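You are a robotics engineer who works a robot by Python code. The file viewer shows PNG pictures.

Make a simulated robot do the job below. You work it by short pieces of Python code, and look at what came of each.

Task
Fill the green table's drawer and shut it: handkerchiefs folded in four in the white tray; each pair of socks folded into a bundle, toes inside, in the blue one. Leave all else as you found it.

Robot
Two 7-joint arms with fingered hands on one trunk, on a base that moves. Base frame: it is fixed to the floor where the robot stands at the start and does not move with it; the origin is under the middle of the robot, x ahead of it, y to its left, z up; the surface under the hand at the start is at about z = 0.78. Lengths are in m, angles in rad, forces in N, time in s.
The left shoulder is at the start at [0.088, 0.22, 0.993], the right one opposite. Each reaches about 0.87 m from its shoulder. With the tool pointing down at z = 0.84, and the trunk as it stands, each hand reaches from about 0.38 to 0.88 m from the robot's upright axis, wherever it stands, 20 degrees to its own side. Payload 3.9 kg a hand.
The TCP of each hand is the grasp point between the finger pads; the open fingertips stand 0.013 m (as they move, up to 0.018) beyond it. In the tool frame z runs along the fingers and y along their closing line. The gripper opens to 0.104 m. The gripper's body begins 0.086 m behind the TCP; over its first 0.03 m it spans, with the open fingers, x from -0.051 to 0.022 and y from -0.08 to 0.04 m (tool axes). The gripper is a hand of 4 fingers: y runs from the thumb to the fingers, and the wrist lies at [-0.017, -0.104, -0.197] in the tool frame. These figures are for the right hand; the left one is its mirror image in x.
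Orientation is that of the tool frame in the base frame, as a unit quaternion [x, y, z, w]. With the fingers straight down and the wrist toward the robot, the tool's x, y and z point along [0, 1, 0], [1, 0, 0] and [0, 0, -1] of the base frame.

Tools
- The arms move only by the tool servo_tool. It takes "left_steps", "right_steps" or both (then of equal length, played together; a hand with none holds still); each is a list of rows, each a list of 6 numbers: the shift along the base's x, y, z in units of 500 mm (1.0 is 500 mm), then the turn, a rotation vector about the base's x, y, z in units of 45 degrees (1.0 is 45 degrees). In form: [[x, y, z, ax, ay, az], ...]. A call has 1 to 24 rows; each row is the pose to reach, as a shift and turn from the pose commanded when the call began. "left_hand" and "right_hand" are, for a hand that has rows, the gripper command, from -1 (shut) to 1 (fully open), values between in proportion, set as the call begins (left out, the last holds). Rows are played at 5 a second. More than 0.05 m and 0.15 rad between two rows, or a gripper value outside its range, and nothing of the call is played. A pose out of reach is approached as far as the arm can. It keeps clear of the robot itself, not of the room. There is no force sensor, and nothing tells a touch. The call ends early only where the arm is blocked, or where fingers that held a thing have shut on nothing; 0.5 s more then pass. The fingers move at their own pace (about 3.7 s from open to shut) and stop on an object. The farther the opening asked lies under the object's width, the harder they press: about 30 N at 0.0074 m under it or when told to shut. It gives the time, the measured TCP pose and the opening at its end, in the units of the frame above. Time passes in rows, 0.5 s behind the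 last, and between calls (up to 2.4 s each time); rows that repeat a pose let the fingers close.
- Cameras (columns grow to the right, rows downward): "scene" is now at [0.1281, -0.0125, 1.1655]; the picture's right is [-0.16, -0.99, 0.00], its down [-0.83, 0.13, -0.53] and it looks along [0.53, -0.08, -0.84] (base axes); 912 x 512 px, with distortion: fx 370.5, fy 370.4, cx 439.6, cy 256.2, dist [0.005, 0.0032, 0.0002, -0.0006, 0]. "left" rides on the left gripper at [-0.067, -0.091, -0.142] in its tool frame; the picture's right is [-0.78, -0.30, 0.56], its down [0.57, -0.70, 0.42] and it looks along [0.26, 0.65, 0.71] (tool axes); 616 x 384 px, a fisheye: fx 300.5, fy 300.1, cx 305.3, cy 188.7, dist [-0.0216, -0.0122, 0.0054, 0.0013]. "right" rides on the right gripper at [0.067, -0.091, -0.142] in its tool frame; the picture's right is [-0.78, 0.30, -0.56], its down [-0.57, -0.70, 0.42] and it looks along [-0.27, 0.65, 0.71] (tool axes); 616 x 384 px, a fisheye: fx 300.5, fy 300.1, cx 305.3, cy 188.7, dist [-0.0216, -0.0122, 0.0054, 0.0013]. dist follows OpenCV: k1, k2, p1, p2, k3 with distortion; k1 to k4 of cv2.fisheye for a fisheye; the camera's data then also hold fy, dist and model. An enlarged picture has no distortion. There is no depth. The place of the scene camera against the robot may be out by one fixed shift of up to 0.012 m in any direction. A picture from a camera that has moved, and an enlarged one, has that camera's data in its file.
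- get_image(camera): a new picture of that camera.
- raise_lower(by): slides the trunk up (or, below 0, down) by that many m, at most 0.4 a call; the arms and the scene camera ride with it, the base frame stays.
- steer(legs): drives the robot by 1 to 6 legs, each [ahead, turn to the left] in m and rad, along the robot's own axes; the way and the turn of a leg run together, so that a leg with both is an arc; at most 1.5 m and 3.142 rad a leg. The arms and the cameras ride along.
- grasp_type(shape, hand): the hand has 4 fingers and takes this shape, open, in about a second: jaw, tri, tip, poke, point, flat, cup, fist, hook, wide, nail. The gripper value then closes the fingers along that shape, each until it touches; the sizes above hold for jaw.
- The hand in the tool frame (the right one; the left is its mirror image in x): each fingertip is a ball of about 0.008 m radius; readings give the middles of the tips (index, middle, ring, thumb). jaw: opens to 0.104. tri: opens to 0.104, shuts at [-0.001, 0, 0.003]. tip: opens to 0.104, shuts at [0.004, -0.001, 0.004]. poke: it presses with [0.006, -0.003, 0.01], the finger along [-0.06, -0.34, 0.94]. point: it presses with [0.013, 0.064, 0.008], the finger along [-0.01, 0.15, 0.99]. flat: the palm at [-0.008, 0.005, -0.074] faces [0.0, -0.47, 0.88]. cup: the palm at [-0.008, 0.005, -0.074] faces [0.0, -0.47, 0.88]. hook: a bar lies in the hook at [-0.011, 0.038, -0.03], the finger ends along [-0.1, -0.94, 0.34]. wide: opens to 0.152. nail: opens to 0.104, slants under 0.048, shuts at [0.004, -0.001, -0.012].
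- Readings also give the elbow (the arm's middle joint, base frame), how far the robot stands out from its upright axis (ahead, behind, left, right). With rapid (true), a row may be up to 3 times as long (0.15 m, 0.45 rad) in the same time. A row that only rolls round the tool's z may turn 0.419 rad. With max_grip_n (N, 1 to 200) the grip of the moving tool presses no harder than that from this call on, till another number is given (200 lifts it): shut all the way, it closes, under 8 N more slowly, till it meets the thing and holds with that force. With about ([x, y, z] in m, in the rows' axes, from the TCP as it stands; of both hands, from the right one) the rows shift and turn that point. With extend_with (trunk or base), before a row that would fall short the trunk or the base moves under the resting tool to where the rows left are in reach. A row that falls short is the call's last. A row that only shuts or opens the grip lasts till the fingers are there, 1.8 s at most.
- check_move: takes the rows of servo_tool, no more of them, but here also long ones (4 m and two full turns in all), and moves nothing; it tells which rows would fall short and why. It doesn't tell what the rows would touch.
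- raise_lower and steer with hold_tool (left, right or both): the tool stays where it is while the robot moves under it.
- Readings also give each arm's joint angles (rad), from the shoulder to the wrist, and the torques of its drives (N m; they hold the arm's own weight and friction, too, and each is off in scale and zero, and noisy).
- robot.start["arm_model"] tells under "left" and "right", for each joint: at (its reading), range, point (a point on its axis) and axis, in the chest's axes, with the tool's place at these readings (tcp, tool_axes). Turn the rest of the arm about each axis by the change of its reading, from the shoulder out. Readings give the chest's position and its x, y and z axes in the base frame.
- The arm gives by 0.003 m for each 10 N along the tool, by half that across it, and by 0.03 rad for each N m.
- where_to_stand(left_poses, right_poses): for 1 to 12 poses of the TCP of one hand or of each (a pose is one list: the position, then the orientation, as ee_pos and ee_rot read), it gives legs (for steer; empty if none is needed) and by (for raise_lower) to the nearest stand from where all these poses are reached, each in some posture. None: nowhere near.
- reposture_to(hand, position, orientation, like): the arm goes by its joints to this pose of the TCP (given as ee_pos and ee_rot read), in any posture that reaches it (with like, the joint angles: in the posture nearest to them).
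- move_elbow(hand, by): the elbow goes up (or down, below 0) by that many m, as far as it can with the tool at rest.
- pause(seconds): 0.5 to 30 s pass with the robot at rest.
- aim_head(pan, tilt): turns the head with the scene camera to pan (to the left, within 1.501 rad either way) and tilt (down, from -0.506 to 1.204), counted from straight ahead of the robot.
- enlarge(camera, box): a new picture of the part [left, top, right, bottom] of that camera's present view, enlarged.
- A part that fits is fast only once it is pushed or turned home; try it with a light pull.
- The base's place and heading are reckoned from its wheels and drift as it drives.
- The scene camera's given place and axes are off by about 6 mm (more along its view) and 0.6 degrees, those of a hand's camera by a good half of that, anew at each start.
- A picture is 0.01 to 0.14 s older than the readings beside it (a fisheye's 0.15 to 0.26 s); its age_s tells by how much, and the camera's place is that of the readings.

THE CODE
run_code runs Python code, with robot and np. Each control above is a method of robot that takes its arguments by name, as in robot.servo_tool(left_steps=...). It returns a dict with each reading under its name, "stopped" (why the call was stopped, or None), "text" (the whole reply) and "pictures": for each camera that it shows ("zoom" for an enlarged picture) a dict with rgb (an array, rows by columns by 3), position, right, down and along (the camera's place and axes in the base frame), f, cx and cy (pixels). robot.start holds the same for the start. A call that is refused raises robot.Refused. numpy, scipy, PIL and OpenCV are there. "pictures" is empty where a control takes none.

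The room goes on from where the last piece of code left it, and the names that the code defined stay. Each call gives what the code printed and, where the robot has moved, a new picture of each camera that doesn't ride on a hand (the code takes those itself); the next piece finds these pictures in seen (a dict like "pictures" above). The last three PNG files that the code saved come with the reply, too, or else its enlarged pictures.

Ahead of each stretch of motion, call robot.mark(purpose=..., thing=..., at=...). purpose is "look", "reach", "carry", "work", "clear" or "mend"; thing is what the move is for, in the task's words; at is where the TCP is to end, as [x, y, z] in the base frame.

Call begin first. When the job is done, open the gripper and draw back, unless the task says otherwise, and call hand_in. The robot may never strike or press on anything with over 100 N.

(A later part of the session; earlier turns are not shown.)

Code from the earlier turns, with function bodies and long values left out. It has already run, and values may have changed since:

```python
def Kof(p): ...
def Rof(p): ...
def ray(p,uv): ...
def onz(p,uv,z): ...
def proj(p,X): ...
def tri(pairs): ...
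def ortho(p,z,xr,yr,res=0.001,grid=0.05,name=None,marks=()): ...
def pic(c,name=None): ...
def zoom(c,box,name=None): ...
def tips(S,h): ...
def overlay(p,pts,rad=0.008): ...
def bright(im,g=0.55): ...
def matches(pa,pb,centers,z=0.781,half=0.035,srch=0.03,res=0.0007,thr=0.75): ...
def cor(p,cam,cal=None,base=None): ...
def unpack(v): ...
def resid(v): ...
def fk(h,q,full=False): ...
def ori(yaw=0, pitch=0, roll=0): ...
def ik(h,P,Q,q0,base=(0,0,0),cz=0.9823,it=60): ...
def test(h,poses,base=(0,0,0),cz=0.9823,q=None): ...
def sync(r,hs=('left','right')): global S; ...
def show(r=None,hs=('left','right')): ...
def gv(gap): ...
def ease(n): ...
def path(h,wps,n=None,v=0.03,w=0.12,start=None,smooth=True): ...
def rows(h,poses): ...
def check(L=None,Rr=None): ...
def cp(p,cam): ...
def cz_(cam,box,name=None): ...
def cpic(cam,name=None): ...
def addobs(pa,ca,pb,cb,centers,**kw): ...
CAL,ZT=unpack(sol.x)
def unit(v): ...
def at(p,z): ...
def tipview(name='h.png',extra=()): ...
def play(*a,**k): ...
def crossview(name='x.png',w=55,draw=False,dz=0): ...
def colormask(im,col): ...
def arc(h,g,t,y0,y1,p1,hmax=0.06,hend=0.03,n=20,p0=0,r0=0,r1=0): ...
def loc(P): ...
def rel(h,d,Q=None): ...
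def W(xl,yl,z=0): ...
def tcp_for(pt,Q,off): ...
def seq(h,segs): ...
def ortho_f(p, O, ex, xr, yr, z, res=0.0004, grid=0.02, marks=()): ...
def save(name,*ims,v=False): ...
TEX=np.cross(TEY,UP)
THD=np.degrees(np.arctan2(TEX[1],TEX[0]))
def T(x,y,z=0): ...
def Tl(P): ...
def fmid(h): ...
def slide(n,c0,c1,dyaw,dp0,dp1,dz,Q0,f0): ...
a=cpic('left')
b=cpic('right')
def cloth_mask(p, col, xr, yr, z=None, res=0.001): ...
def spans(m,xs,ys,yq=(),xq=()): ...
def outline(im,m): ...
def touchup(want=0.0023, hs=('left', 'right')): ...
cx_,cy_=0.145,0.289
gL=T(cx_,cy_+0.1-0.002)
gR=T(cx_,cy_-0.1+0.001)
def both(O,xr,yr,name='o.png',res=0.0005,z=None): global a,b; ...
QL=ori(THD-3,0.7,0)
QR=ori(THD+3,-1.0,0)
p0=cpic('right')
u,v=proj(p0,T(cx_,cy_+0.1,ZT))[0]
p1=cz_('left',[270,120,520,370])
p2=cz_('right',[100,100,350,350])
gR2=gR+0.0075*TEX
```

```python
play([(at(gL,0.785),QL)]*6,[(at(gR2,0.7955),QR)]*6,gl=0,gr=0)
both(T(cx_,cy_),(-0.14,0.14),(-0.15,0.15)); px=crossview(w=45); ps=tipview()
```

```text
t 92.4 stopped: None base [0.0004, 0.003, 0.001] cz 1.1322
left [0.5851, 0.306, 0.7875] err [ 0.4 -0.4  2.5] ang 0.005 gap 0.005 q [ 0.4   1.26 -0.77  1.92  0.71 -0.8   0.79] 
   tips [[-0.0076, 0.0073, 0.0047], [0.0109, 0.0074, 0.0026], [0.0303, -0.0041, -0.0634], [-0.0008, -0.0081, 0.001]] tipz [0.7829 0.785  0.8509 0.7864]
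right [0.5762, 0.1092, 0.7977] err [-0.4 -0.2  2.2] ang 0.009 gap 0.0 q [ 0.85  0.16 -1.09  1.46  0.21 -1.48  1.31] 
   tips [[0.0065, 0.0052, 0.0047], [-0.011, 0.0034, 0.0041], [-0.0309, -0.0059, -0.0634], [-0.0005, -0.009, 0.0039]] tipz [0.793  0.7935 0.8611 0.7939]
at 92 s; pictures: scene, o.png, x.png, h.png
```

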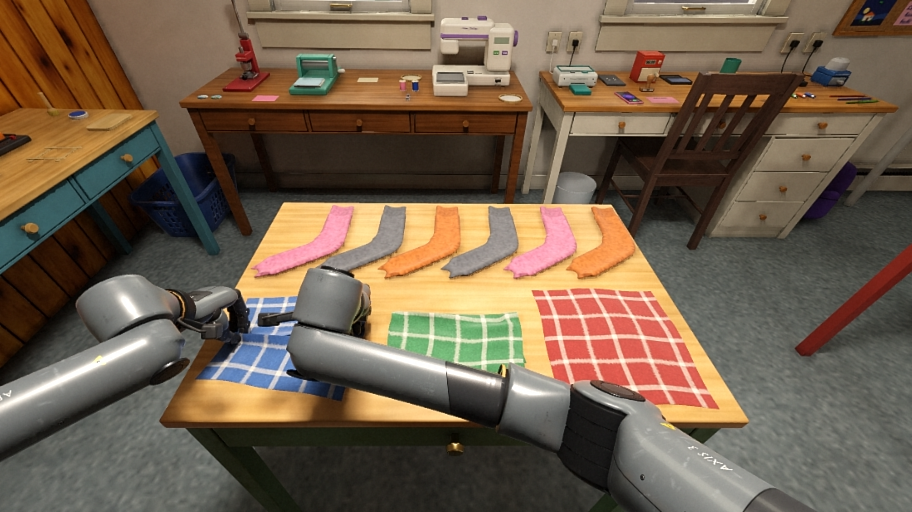

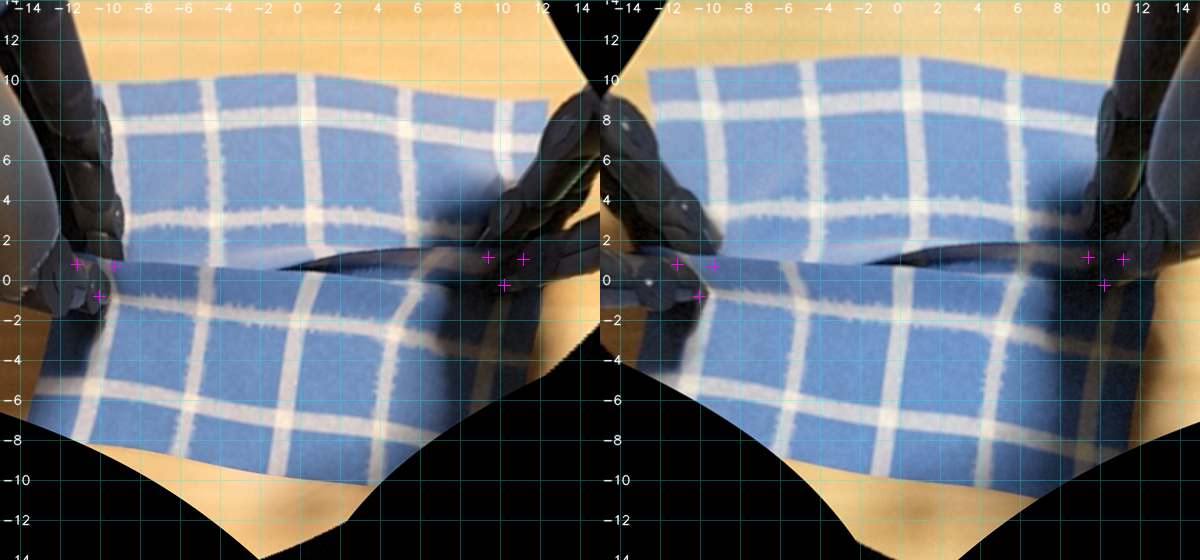

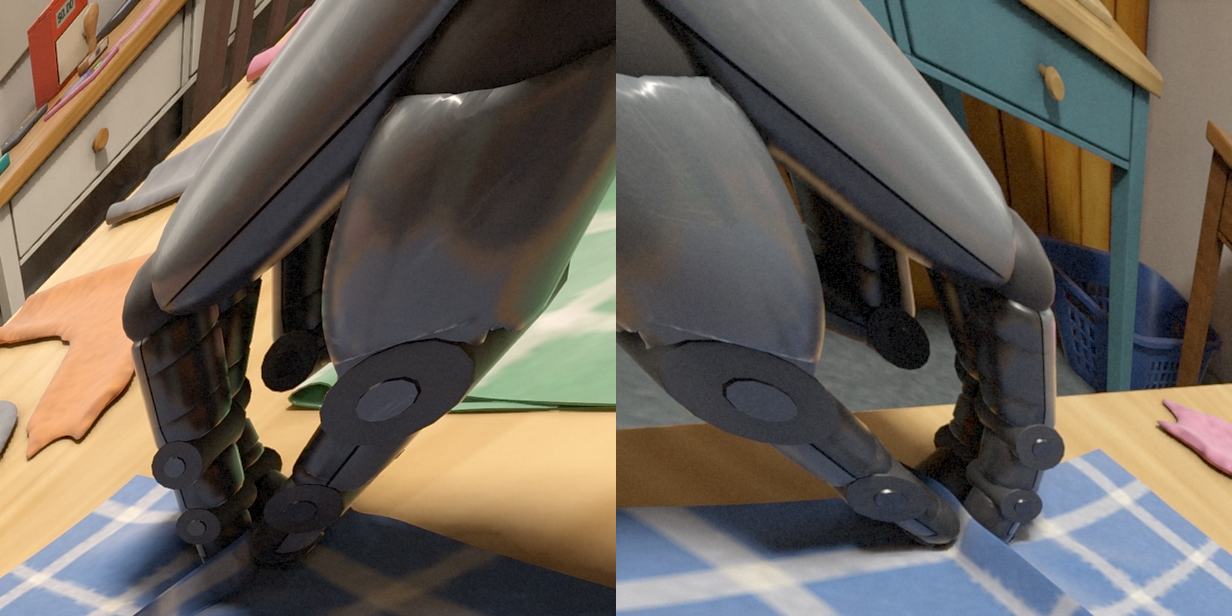

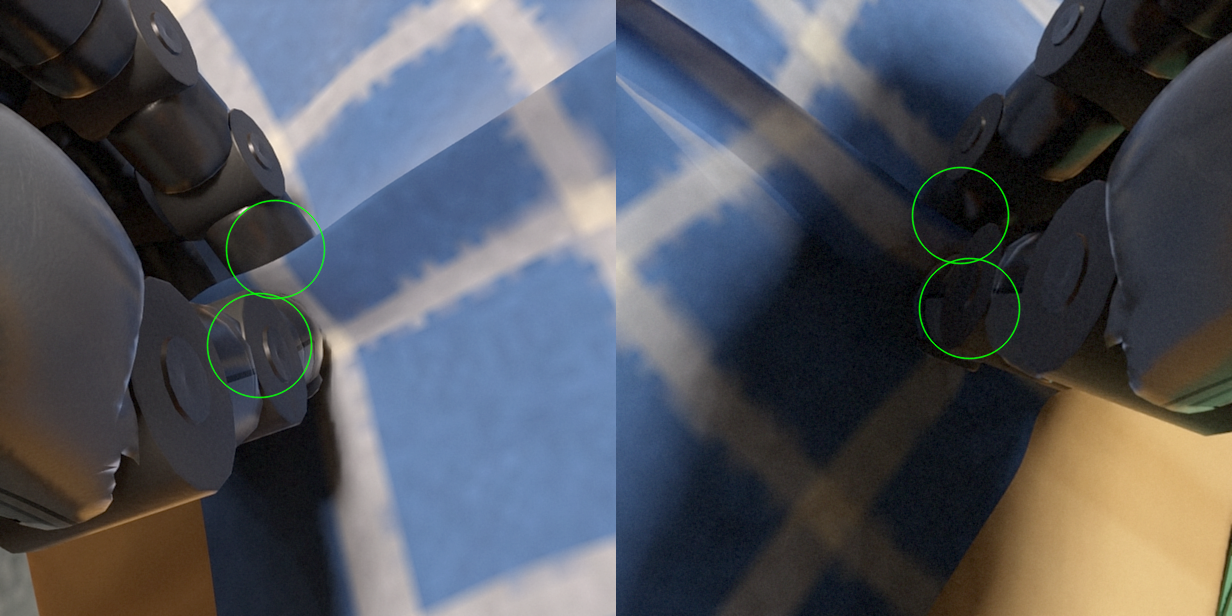

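```python
robot.mark(purpose='work',thing='blue handkerchief: lift by the centre line',at=at(gL,0.83).tolist())
play(path('left',[(at(gL,0.828),QL)],n=5),path('right',[(at(gR2,0.837),QR)],n=5))
both(T(cx_,cy_),(-0.14,0.14),(-0.15,0.15)); px=crossview(w=80,dz=-0.015); save('h.png',a['rgb'],b['rgb'])
```

```text
t 93.7 stopped: None base [0.0004, 0.003, 0.001] cz 1.1323
left [0.5844, 0.306, 0.8278] err [-0.3 -0.4 -0.2] ang 0.002 gap 0.0047 q [ 0.43  1.33 -0.72  1.99  0.81 -0.86  0.78] 
   tips [[-0.007, 0.0069, 0.0037], [0.0115, 0.0064, 0.0026], [0.0303, -0.0041, -0.0634], [-0.0008, -0.0081, 0.001]] tipz [0.8242 0.8253 0.8912 0.8267]
right [0.5768, 0.1096, 0.8376] err [0.2 0.2 0.6] ang 0.006 gap 0.0 q [ 0.9   0.17 -1.04  1.53  0.26 -1.56  1.29] 
   tips [[0.0065, 0.0052, 0.0047], [-0.0112, 0.0025, 0.0043], [-0.0309, -0.0059, -0.0634], [0.0002, -0.0084, 0.0029]] tipz [0.8328 0.8333 0.9011 0.8348]
at 94 s; pictures: scene, o.png, x.png, h.png
```

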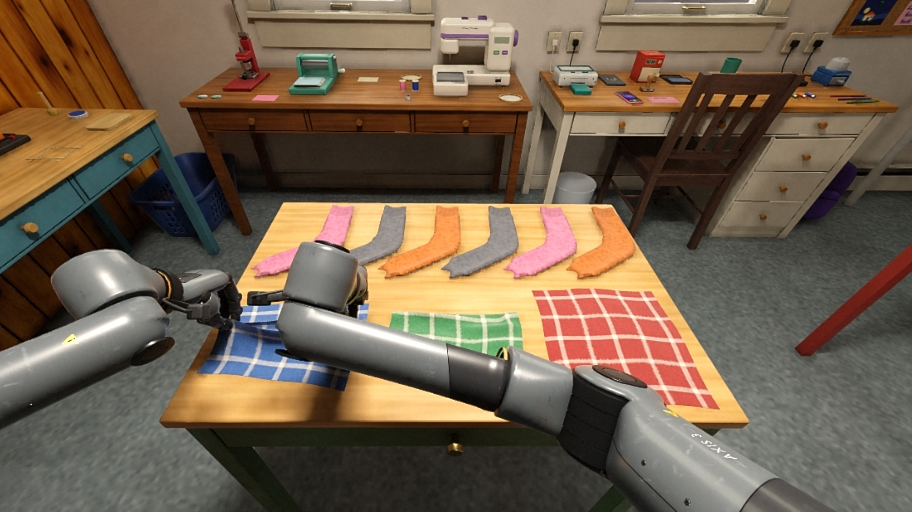

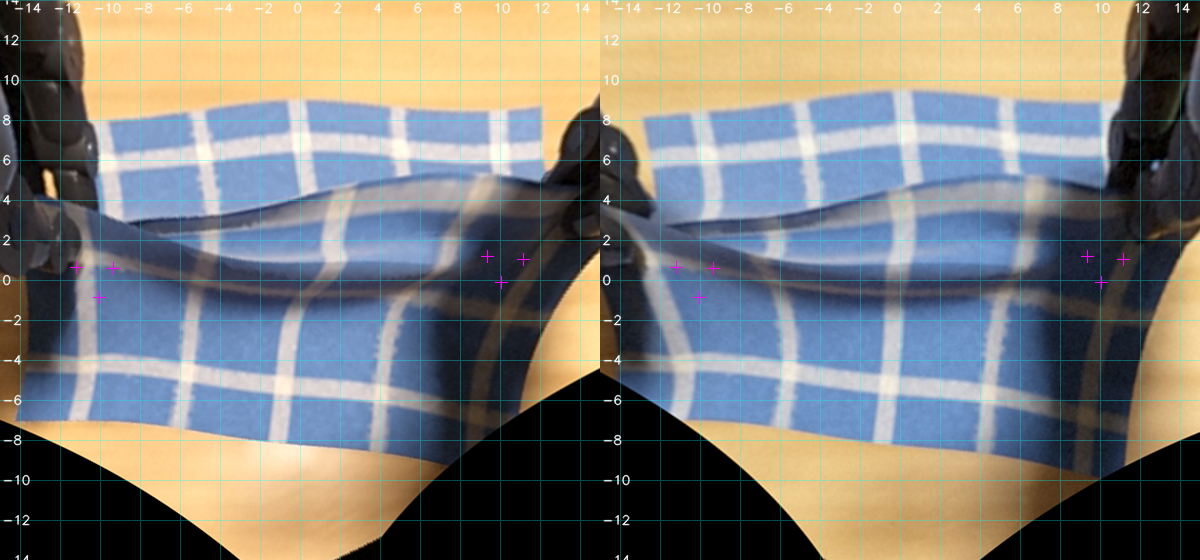

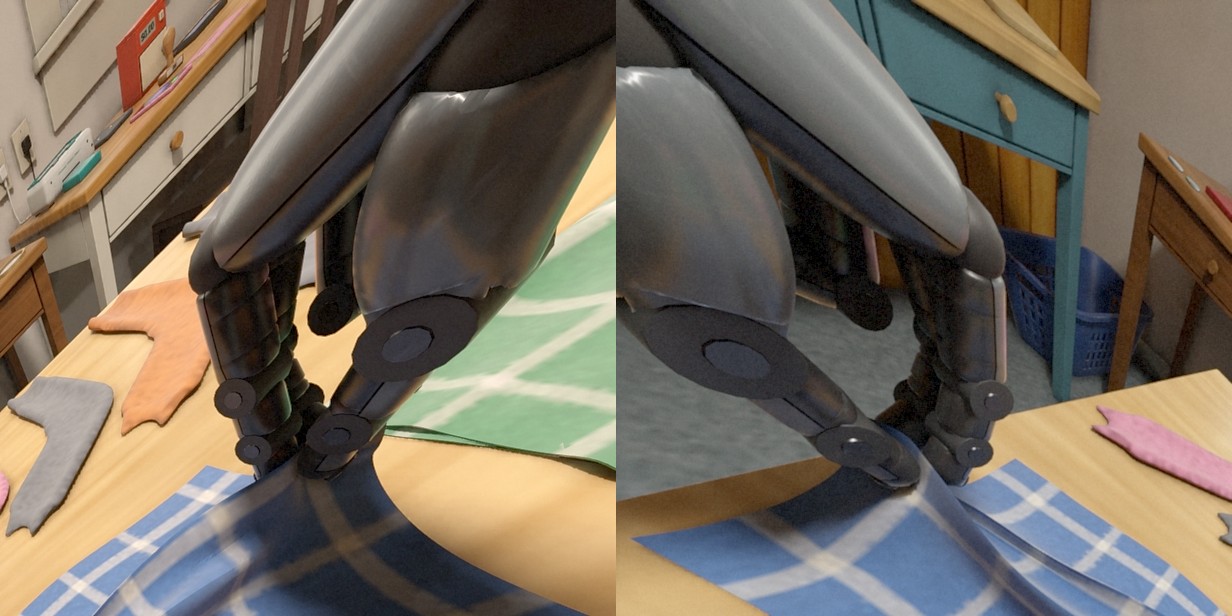

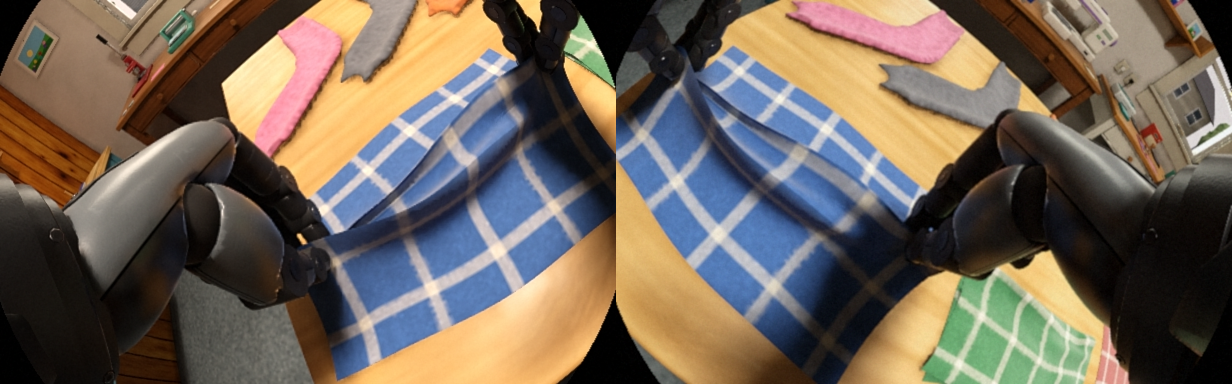

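```python
robot.mark(purpose='mend',thing='blue handkerchief: move the left pinch to the centre ridge',at=at(gL,0.82).tolist())
gLb=gL-0.012*TEX
play(path('left',[(at(gLb,0.808),QL)],n=4),None,quiet=True)
play(seq('left',[([(at(gLb,0.808),QL)],3),([(at(gL+0.005*TEX,0.828),QL)],4)]),None,gl=0.04)
both(T(cx_,cy_),(-0.14,0.14),(-0.15,0.15)); px=crossview(w=80,dz=-0.025); save('h.png',a['rgb'],b['rgb'])
```

```text
t 97.7 stopped: None base [0.0004, 0.003, 0.001] cz 1.1319
left [0.5896, 0.3059, 0.8275] err [-0.1 -0.1 -0.5] ang 0.001 gap 0.0394 q [ 0.46  1.32 -0.74  1.98  0.82 -0.86  0.78] 
   tips [[-0.0087, 0.0276, 0.0041], [0.0122, 0.0277, 0.0039], [0.0297, -0.0076, -0.0537], [-0.0002, -0.0295, 0.0026]] tipz [0.8238 0.8239 0.8811 0.8245]
at 98 s; pictures: scene, o.png, x.png, h.png
```

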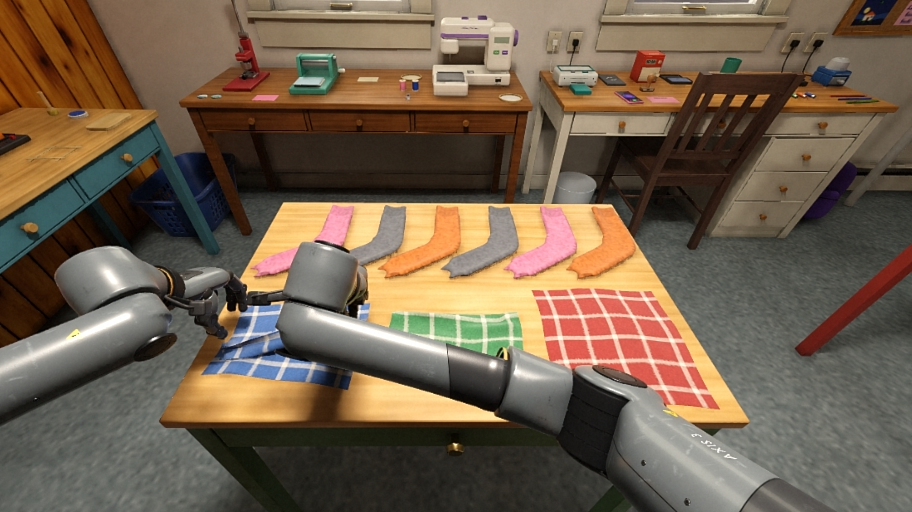

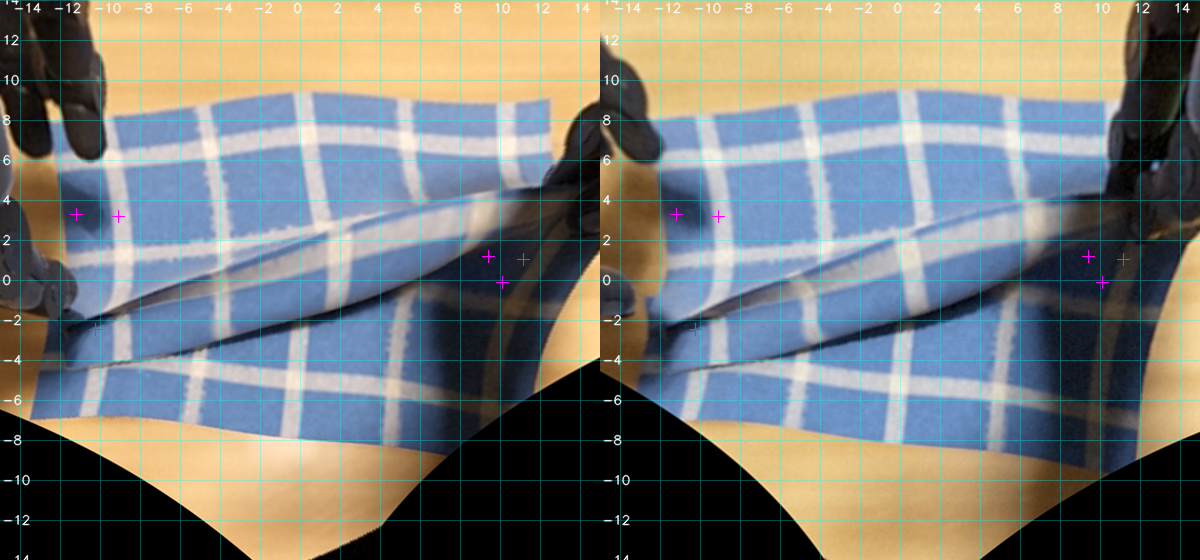

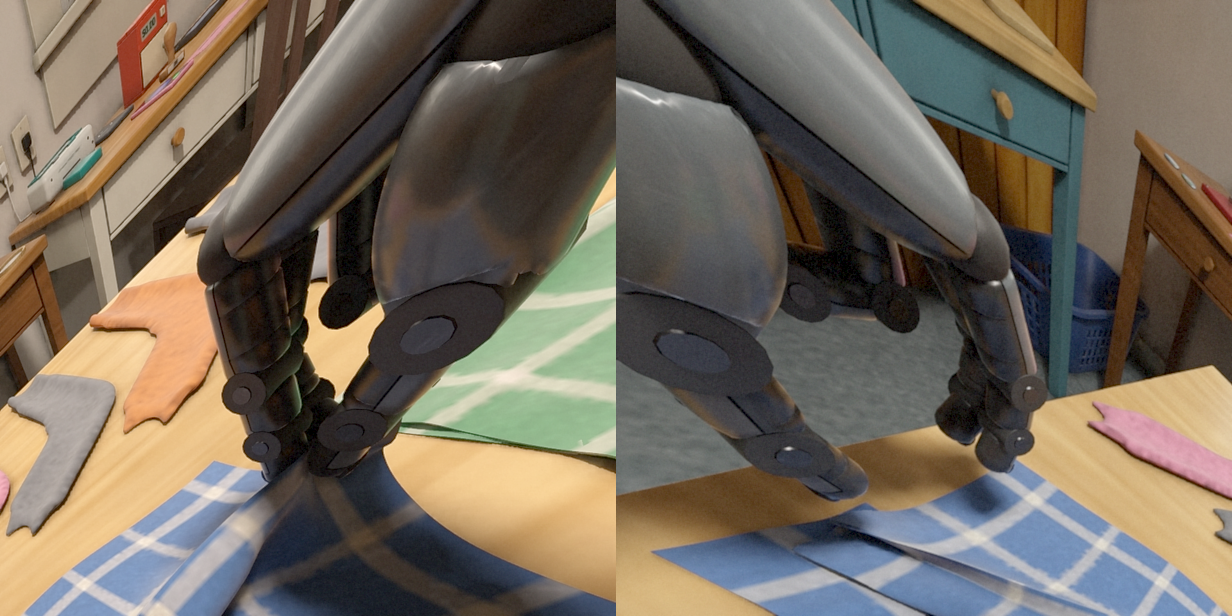

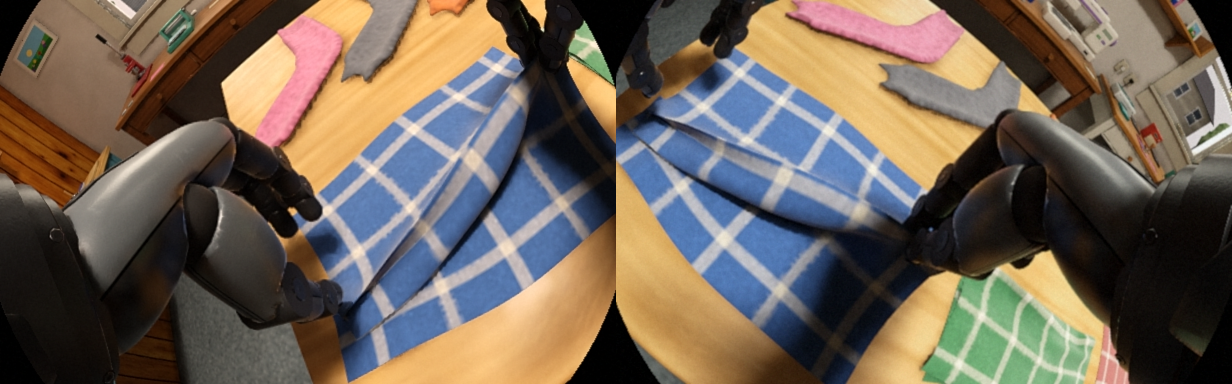

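```python
gL2=T(cx_-0.0165,cy_+0.094); QL=ori(THD+3,0.5,0)
robot.mark(purpose='mend',thing='blue handkerchief: pinch the centre ridge at its left end',at=at(gL2,0.7858).tolist())
play(seq('left',[([(at(gL2,0.812),QL)],4),([(at(gL2,0.7862),QL)],4)]),None,gl=0.025)
px1=crossview(name='h.png',w=60,dz=-0.0)
play([(at(gL2,0.786),QL)]*5,None,gl=0)
both(T(cx_,cy_),(-0.14,0.14),(-0.15,0.15)); px=crossview(w=60)
```

```text
t 99.7 stopped: None base [0.0004, 0.003, 0.001] cz 1.1322
left [0.5684, 0.3038, 0.7884] err [0.5 0.1 2.2] ang 0.008 gap 0.0265 q [ 0.35  1.28 -0.75  1.99  0.61 -0.87  0.96] 
   tips [[-0.0096, 0.0194, 0.004], [0.0109, 0.02, 0.0037], [0.0297, -0.0076, -0.0537], [-0.0001, -0.0212, 0.0032]] tipz [0.7847 0.785  0.8419 0.7849]
t 102.8 stopped: None base [0.0004, 0.003, 0.001] cz 1.1321
left [0.5693, 0.3033, 0.79] err [ 1.4 -0.4  4. ] ang 0.010 gap 0.0 q [ 0.35  1.28 -0.75  2.    0.61 -0.87  0.96] 
   tips [[-0.0069, 0.004, 0.004], [0.011, 0.0028, 0.0048], [0.0303, -0.0056, -0.0638], [0.0014, -0.0121, 0.0039]] tipz [0.7861 0.7852 0.8537 0.7859]
at 103 s; pictures: scene, h.png, o.png, x.png
```

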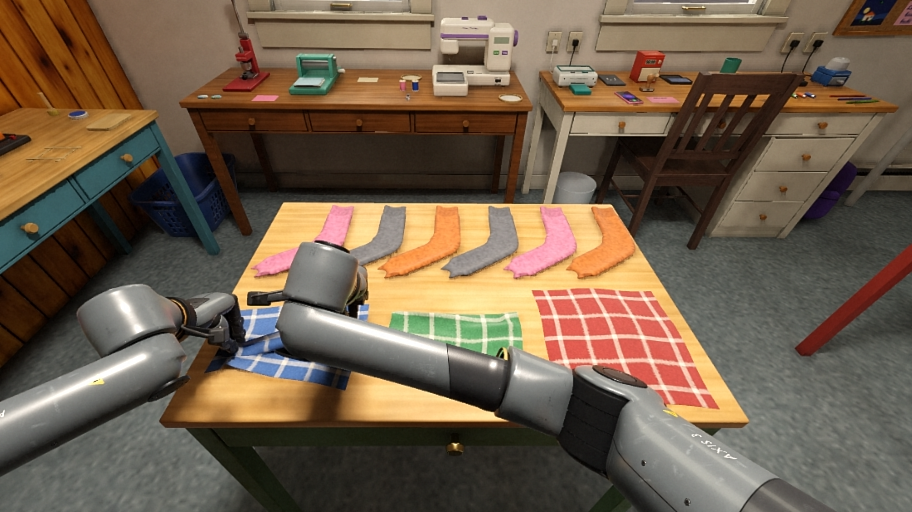

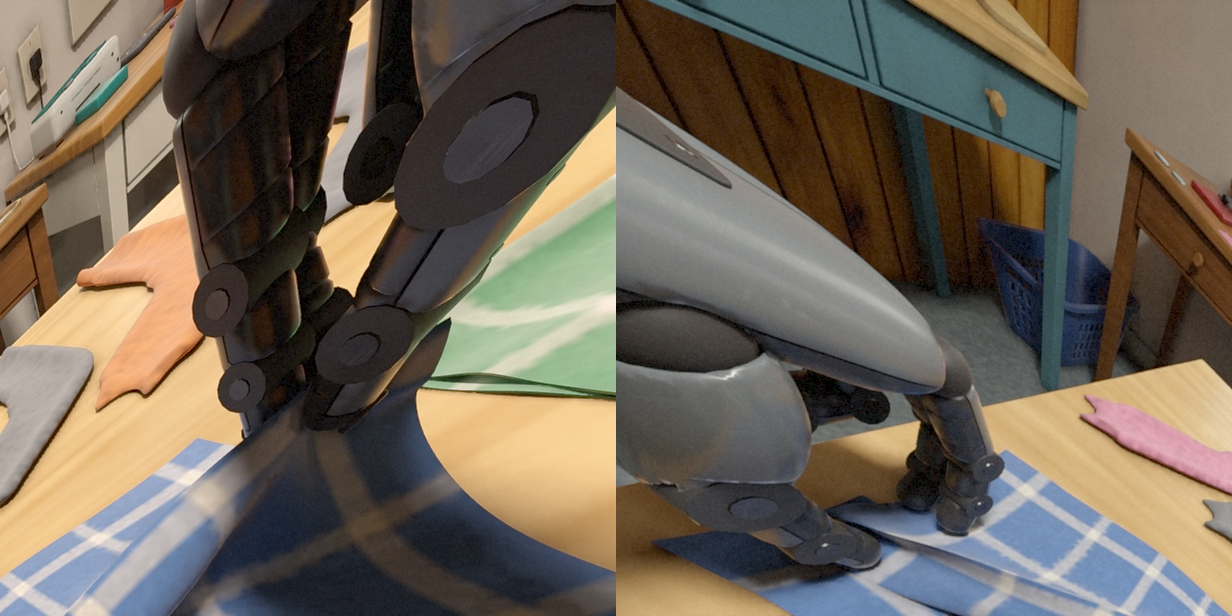

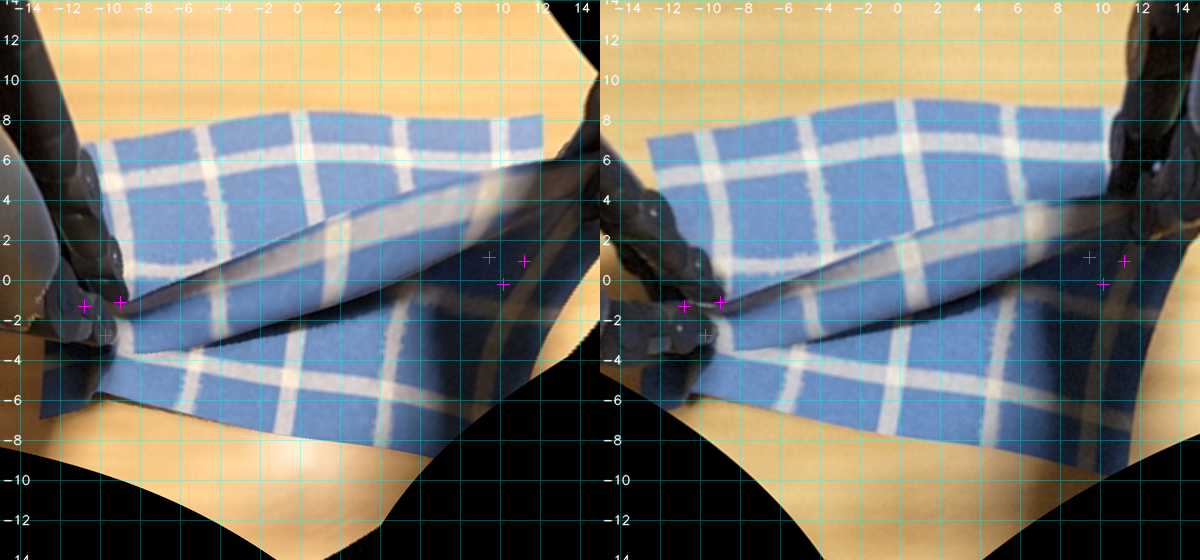

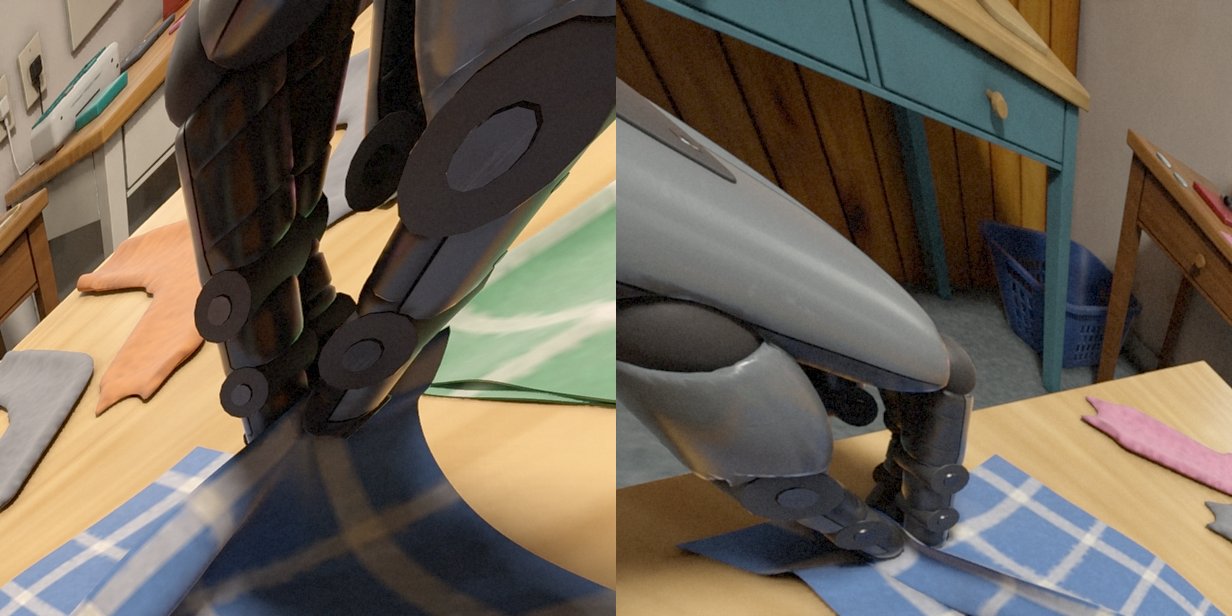

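```python
QL=ori(THD-3,0); QR=ori(THD+3,0)
yL=cy_+0.097; yR=cy_-0.099
robot.mark(purpose='work',thing='blue handkerchief: lift by the centre line',at=T(0.21,yL,0.912).tolist())
L=path('left',[(T(0.145,yL-0.001,0.828),QL),(T(0.165,yL,0.88),QL),(T(0.21,yL,0.912),QL)],n=12)
Rr=path('right',[(T(0.153,yR,0.845),QR),(T(0.168,yR,0.889),QR),(T(0.21,yR,0.92),QR)],n=12)
play(L,Rr)
a=cpic('left');b=cpic('right'); save('h.png',a['rgb'],b['rgb'])
zb=cz_('scene',[170,240,400,410]); save('z.png',bright(zb['rgb'],.7))
```

```text
t 105.7 stopped: None base [0.0004, 0.003, 0.001] cz 1.1319
left [0.6491, 0.3007, 0.9119] err [-0.3  0.5 -0.1] ang 0.006 gap 0.0 q [ 0.73  1.24 -0.72  1.81  1.04 -1.05  0.61] 
   tips [[-0.007, 0.0026, 0.0042], [0.011, 0.0028, 0.0048], [0.031, -0.004, -0.0652], [0.0014, -0.0121, 0.0039]] tipz [0.9077 0.907  0.9769 0.908 ]
right [0.634, 0.1051, 0.9202] err [0.1 0.3 0.2] ang 0.005 gap 0.0 q [ 1.16  0.22 -1.01  1.42  0.48 -1.56  1.24] 
   tips [[0.0065, 0.0052, 0.0047], [-0.0112, 0.0025, 0.0043], [-0.0309, -0.0059, -0.0634], [0.0002, -0.0084, 0.0029]] tipz [0.9155 0.916  0.9837 0.9173]
at 107 s; pictures: scene, h.png, z.png
```

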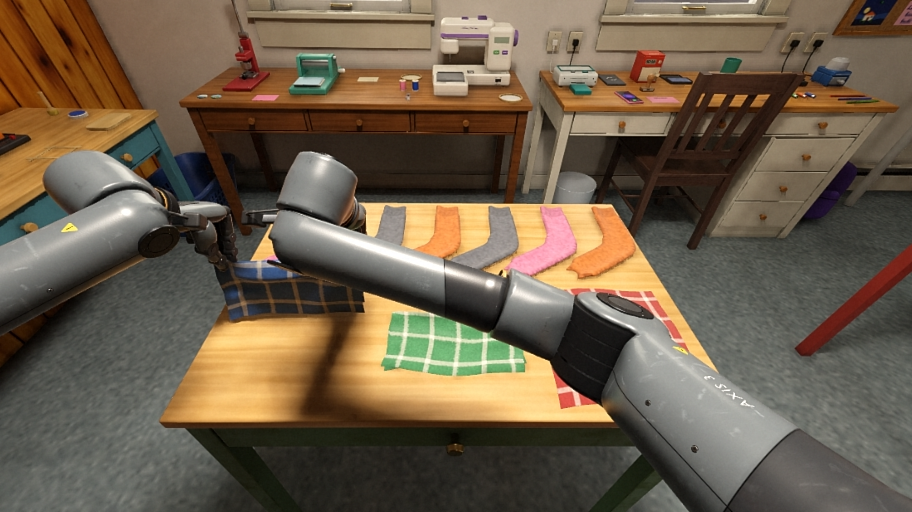

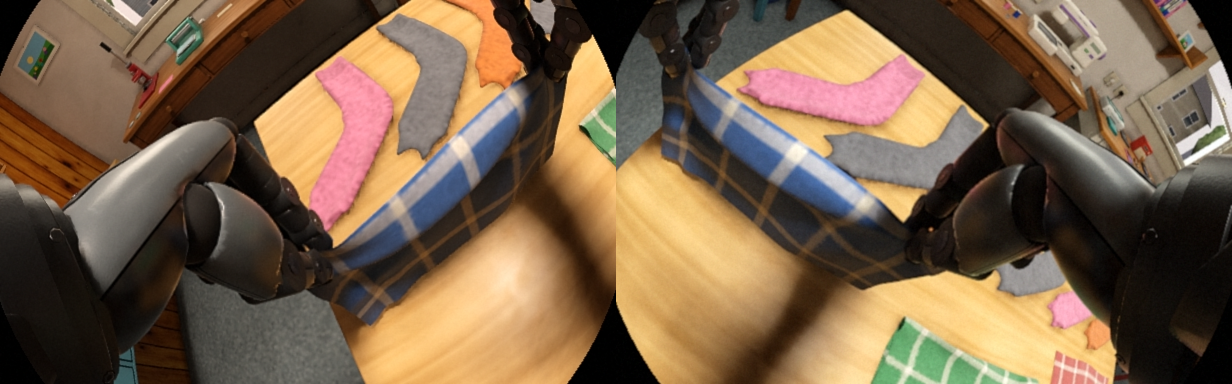

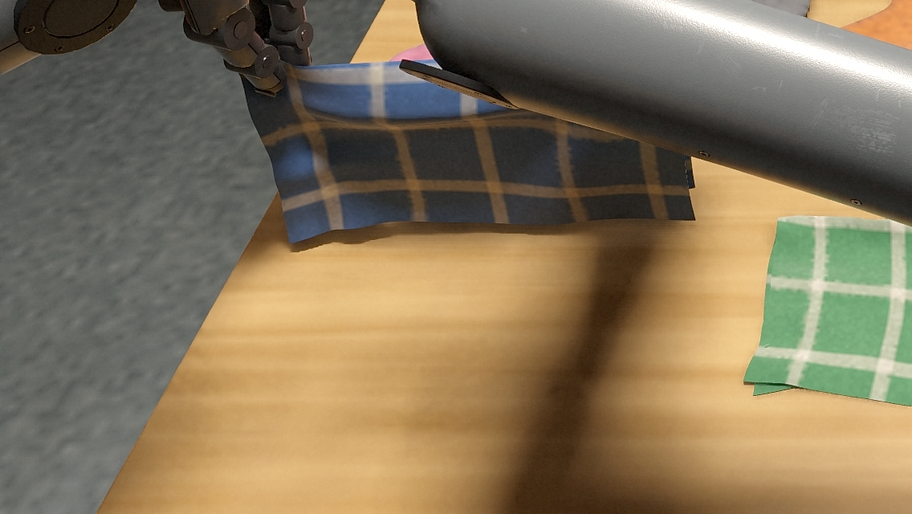

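```python
def onplane(p,uv,P0,n):
    d=ray(p,uv)[0]; o=np.array(p['position']); return o+d*((P0-o)@n)/(d@n)
for uv in [(695,220),(693,187),(291,243),(500,224),(650,192),(495,187)]:
    P=onplane(zb,uv,T(0.21,0),TEX); print(uv,Tl(P),round(P[2]-ZT,4))
p1=cz_('scene',[335,275,385,325]); p2=cz_('scene',[205,255,265,330])
save('z.png',bright(p1['rgb'],.5),bright(p2['rgb'],.5),v=True)
p1=cz_('left',[480,40,600,200]); p2=cz_('right',[10,40,130,200])
save('h.png',bright(p1['rgb'],.5),bright(p2['rgb'],.5))
```

```text
(695, 220) [0.21   0.1716] -0.0025
(693, 187) [0.21   0.1689] 0.0295
(291, 243) [0.21 0.44] -0.0271
(500, 224) [0.21   0.2982] -0.0071
(650, 192) [0.21   0.1966] 0.0246
(495, 187) [0.21   0.2928] 0.0288
at 107 s; pictures: z.png, h.png
```

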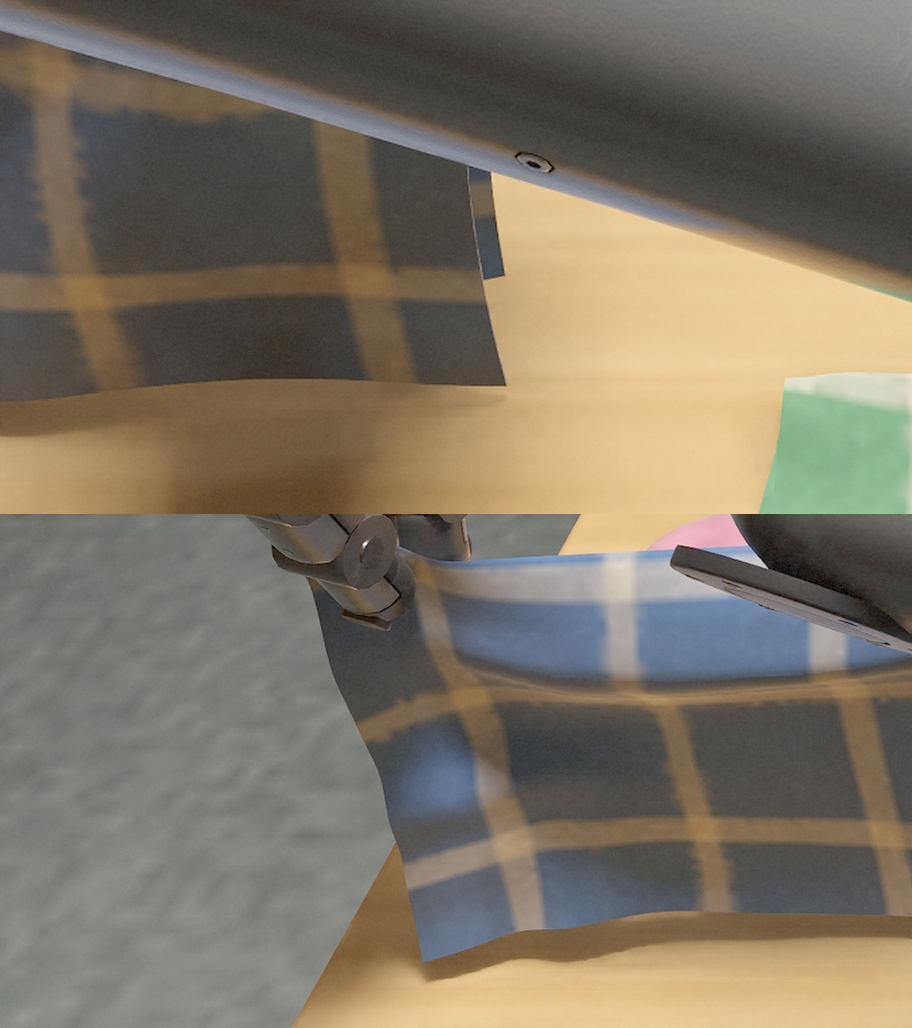

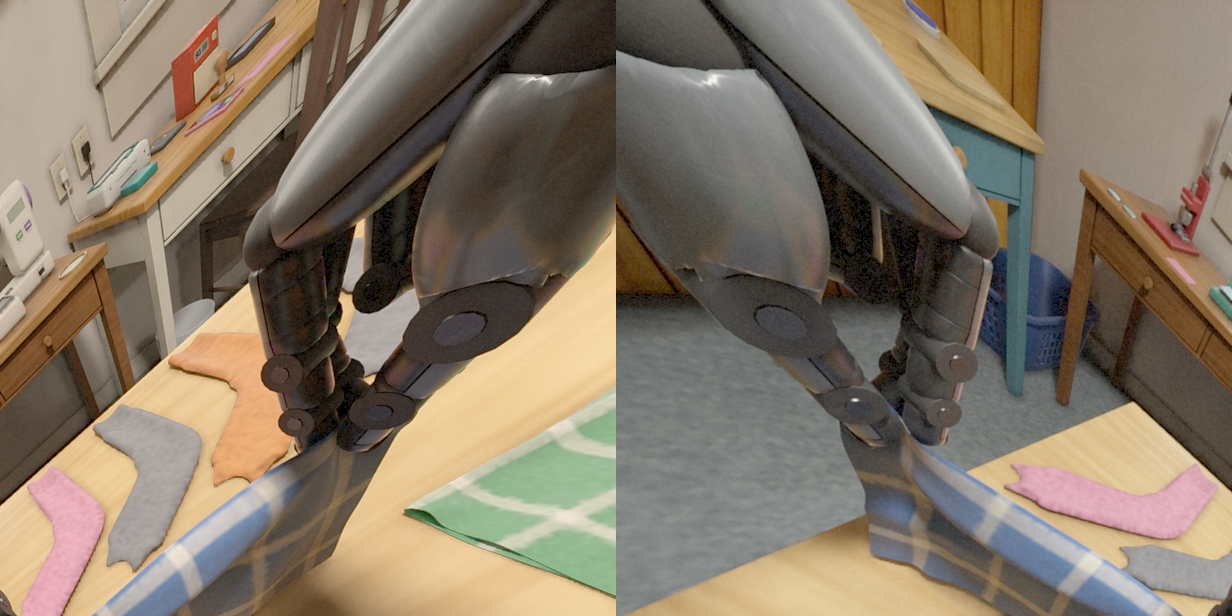

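```python
ZC={'left':0.7885,'right':0.797}
def hz(h,hh): return ZC[h]+hh-0.008
yL=cy_+0.097; yR=cy_-0.103
def laypath(h,y,x0,x1,yaw,p1,n=14,h0=0.138,h1=0.018,st=None):
    return path(h,[(T(x0+(x1-x0)*0.5,y,hz(h,h0+(h1-h0)*0.52)),ori(yaw,p1*0.4)),(T(x1,y,hz(h,h1)),ori(yaw,p1))],n=n,start=st)
robot.mark(purpose='work',thing='blue handkerchief: lay it down folded in half',at=T(0.2,yL,hz('left',0.018)).tolist())
L=path('left',[(T(0.04,yL,hz('left',0.14)),QL)],n=10); Rr=path('right',[(T(0.04,yR,hz('right',0.14)),QR)],n=10)
L2=laypath('left',yL,0.04,0.2,THD-3,-25,n=16,st=L[-1]); R2=laypath('right',yR,0.04,0.2,THD+3,-25,n=16,st=Rr[-1])
check(L+L2,Rr+R2)
play(L,Rr,quiet=True); play(L2,R2)
a=cpic('left');b=cpic('right'); save('h.png',a['rgb'],b['rgb'])
zb=cz_('scene',[170,260,400,430]); save('z.png',bright(zb['rgb'],.7))
```

```text
every row is in reach
left fingertips at the last pose, as now bent (base frame): [[0.639, 0.294, 0.794], [0.64, 0.312, 0.793], [0.667, 0.328, 0.859], [0.627, 0.304, 0.8]]
right fingertips at the last pose, as now bent (base frame): [[0.626, 0.108, 0.801], [0.624, 0.09, 0.802], [0.645, 0.071, 0.868], [0.615, 0.102, 0.808]]
t 112.8 stopped: None base [0.0004, 0.003, 0.001] cz 1.1315
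left [0.6389, 0.3004, 0.7986] err [-0.5 -0.6  0.1] ang 0.002 gap 0.0 q [ 0.88  0.92 -0.88  1.35  1.17 -1.31  0.39] 
   tips [[-0.007, 0.0026, 0.0042], [0.011, 0.0028, 0.0048], [0.031, -0.004, -0.0652], [0.0014, -0.0121, 0.0039]] tipz [0.7937 0.7931 0.8594 0.8002]
right [0.6238, 0.1013, 0.8071] err [ 0.1 -0.3  0.1] ang 0.008 gap 0.0 q [ 1.2   0.06 -1.01  0.92  0.86 -1.45  1.03] 
   tips [[0.0065, 0.0052, 0.0047], [-0.0108, 0.0044, 0.0037], [-0.0309, -0.0059, -0.0634], [0.0008, -0.0071, 0.0032]] tipz [0.8007 0.8018 0.867  0.8072]
at 113 s; pictures: scene, h.png, z.png
```

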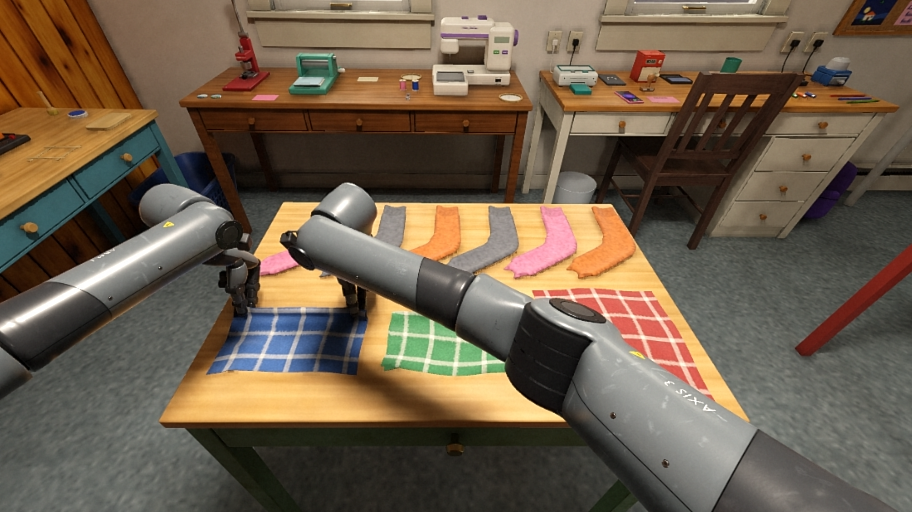

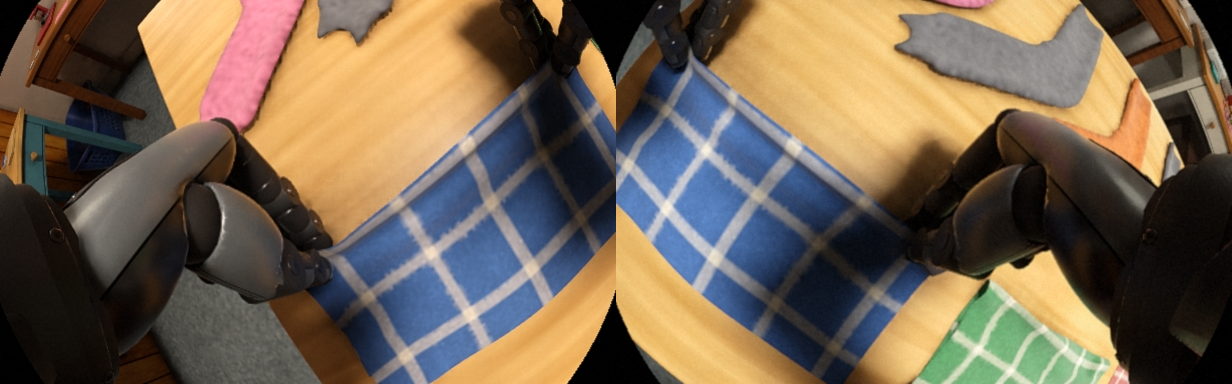

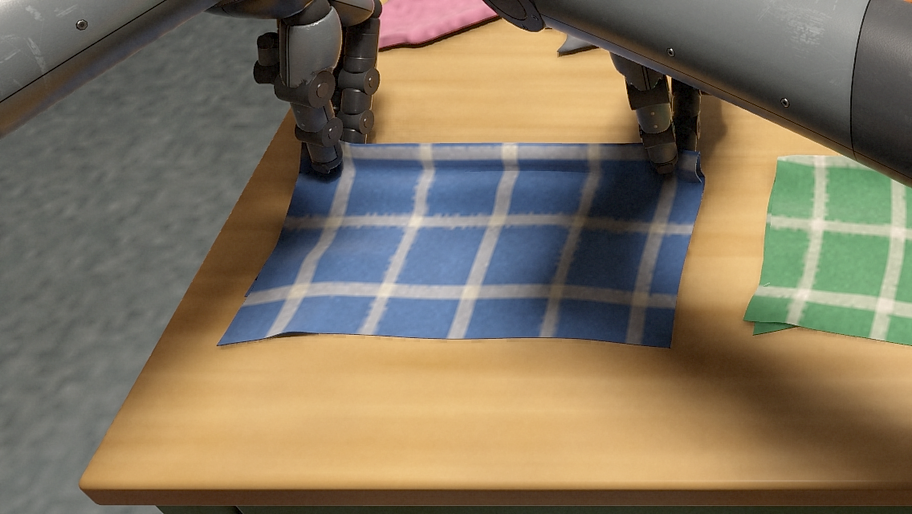

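```python
robot.mark(purpose='mend',thing='blue handkerchief: set it down further back to open it again',at=T(0.255,yL,hz('left',0.018)).tolist())
play(path('left',[rel('left',0.05*TEX)],n=5),path('right',[rel('right',0.05*TEX)],n=5),quiet=True)
QLe=ori(THD-3,-15);QRe=ori(THD+3,-15)
L=seq('left',[([rel('left',0.012*TEX+[0,0,0.003])],4),([rel('left',0.02*TEX+[0,0,0.04],QLe)],4)])
Rr=seq('right',[([rel('right',0.012*TEX+[0,0,0.003])],4),([rel('right',0.02*TEX+[0,0,0.04],QRe)],4)])
play(L,Rr,gl=0.025,gr=0.025)
zb=cz_('scene',[190,260,400,400]); save('z.png',bright(zb['rgb'],.7))
both(T(0.2,cy_),(-0.12,0.1),(-0.15,0.15))
```

```text
NOTE ['right hand out of reach, approached as far as the arm can: row 4 (row 4: the arm is stretched; short by 0.007 m and 0.0 rad)']
NOTE ['right hand out of reach, approached as far as the arm can: row 2 (row 2: the arm is stretched; short by 0.004 m and 0.0 rad)']
t 114.9 stopped: None base [0.0004, 0.003, 0.001] cz 1.1311
left [0.6878, 0.2976, 0.8001] err [-21.4   2.1 -38.4] ang 0.173 gap 0.0248 q [ 1.04  0.75 -0.94  1.    1.19 -1.29  0.26] 
   tips [[-0.0095, 0.0207, 0.004], [0.0108, 0.0193, 0.0039], [0.0295, -0.007, -0.0541], [0.0003, -0.0215, 0.0037]] tipz [0.7877 0.7885 0.8522 0.8058]
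right [0.6615, 0.0976, 0.8081] err [-31.9   1.5 -38.9] ang 0.169 gap 0.0256 q [ 1.52 -0.13 -1.54  0.35  1.57 -1.19  0.82] 
   tips [[0.0091, 0.0207, 0.0047], [-0.0118, 0.0205, 0.0029], [-0.0303, -0.0071, -0.0541], [0.0001, -0.022, 0.0028]] tipz [0.7952 0.7969 0.8602 0.8147]
at 115 s; pictures: scene, z.png, o.png
```

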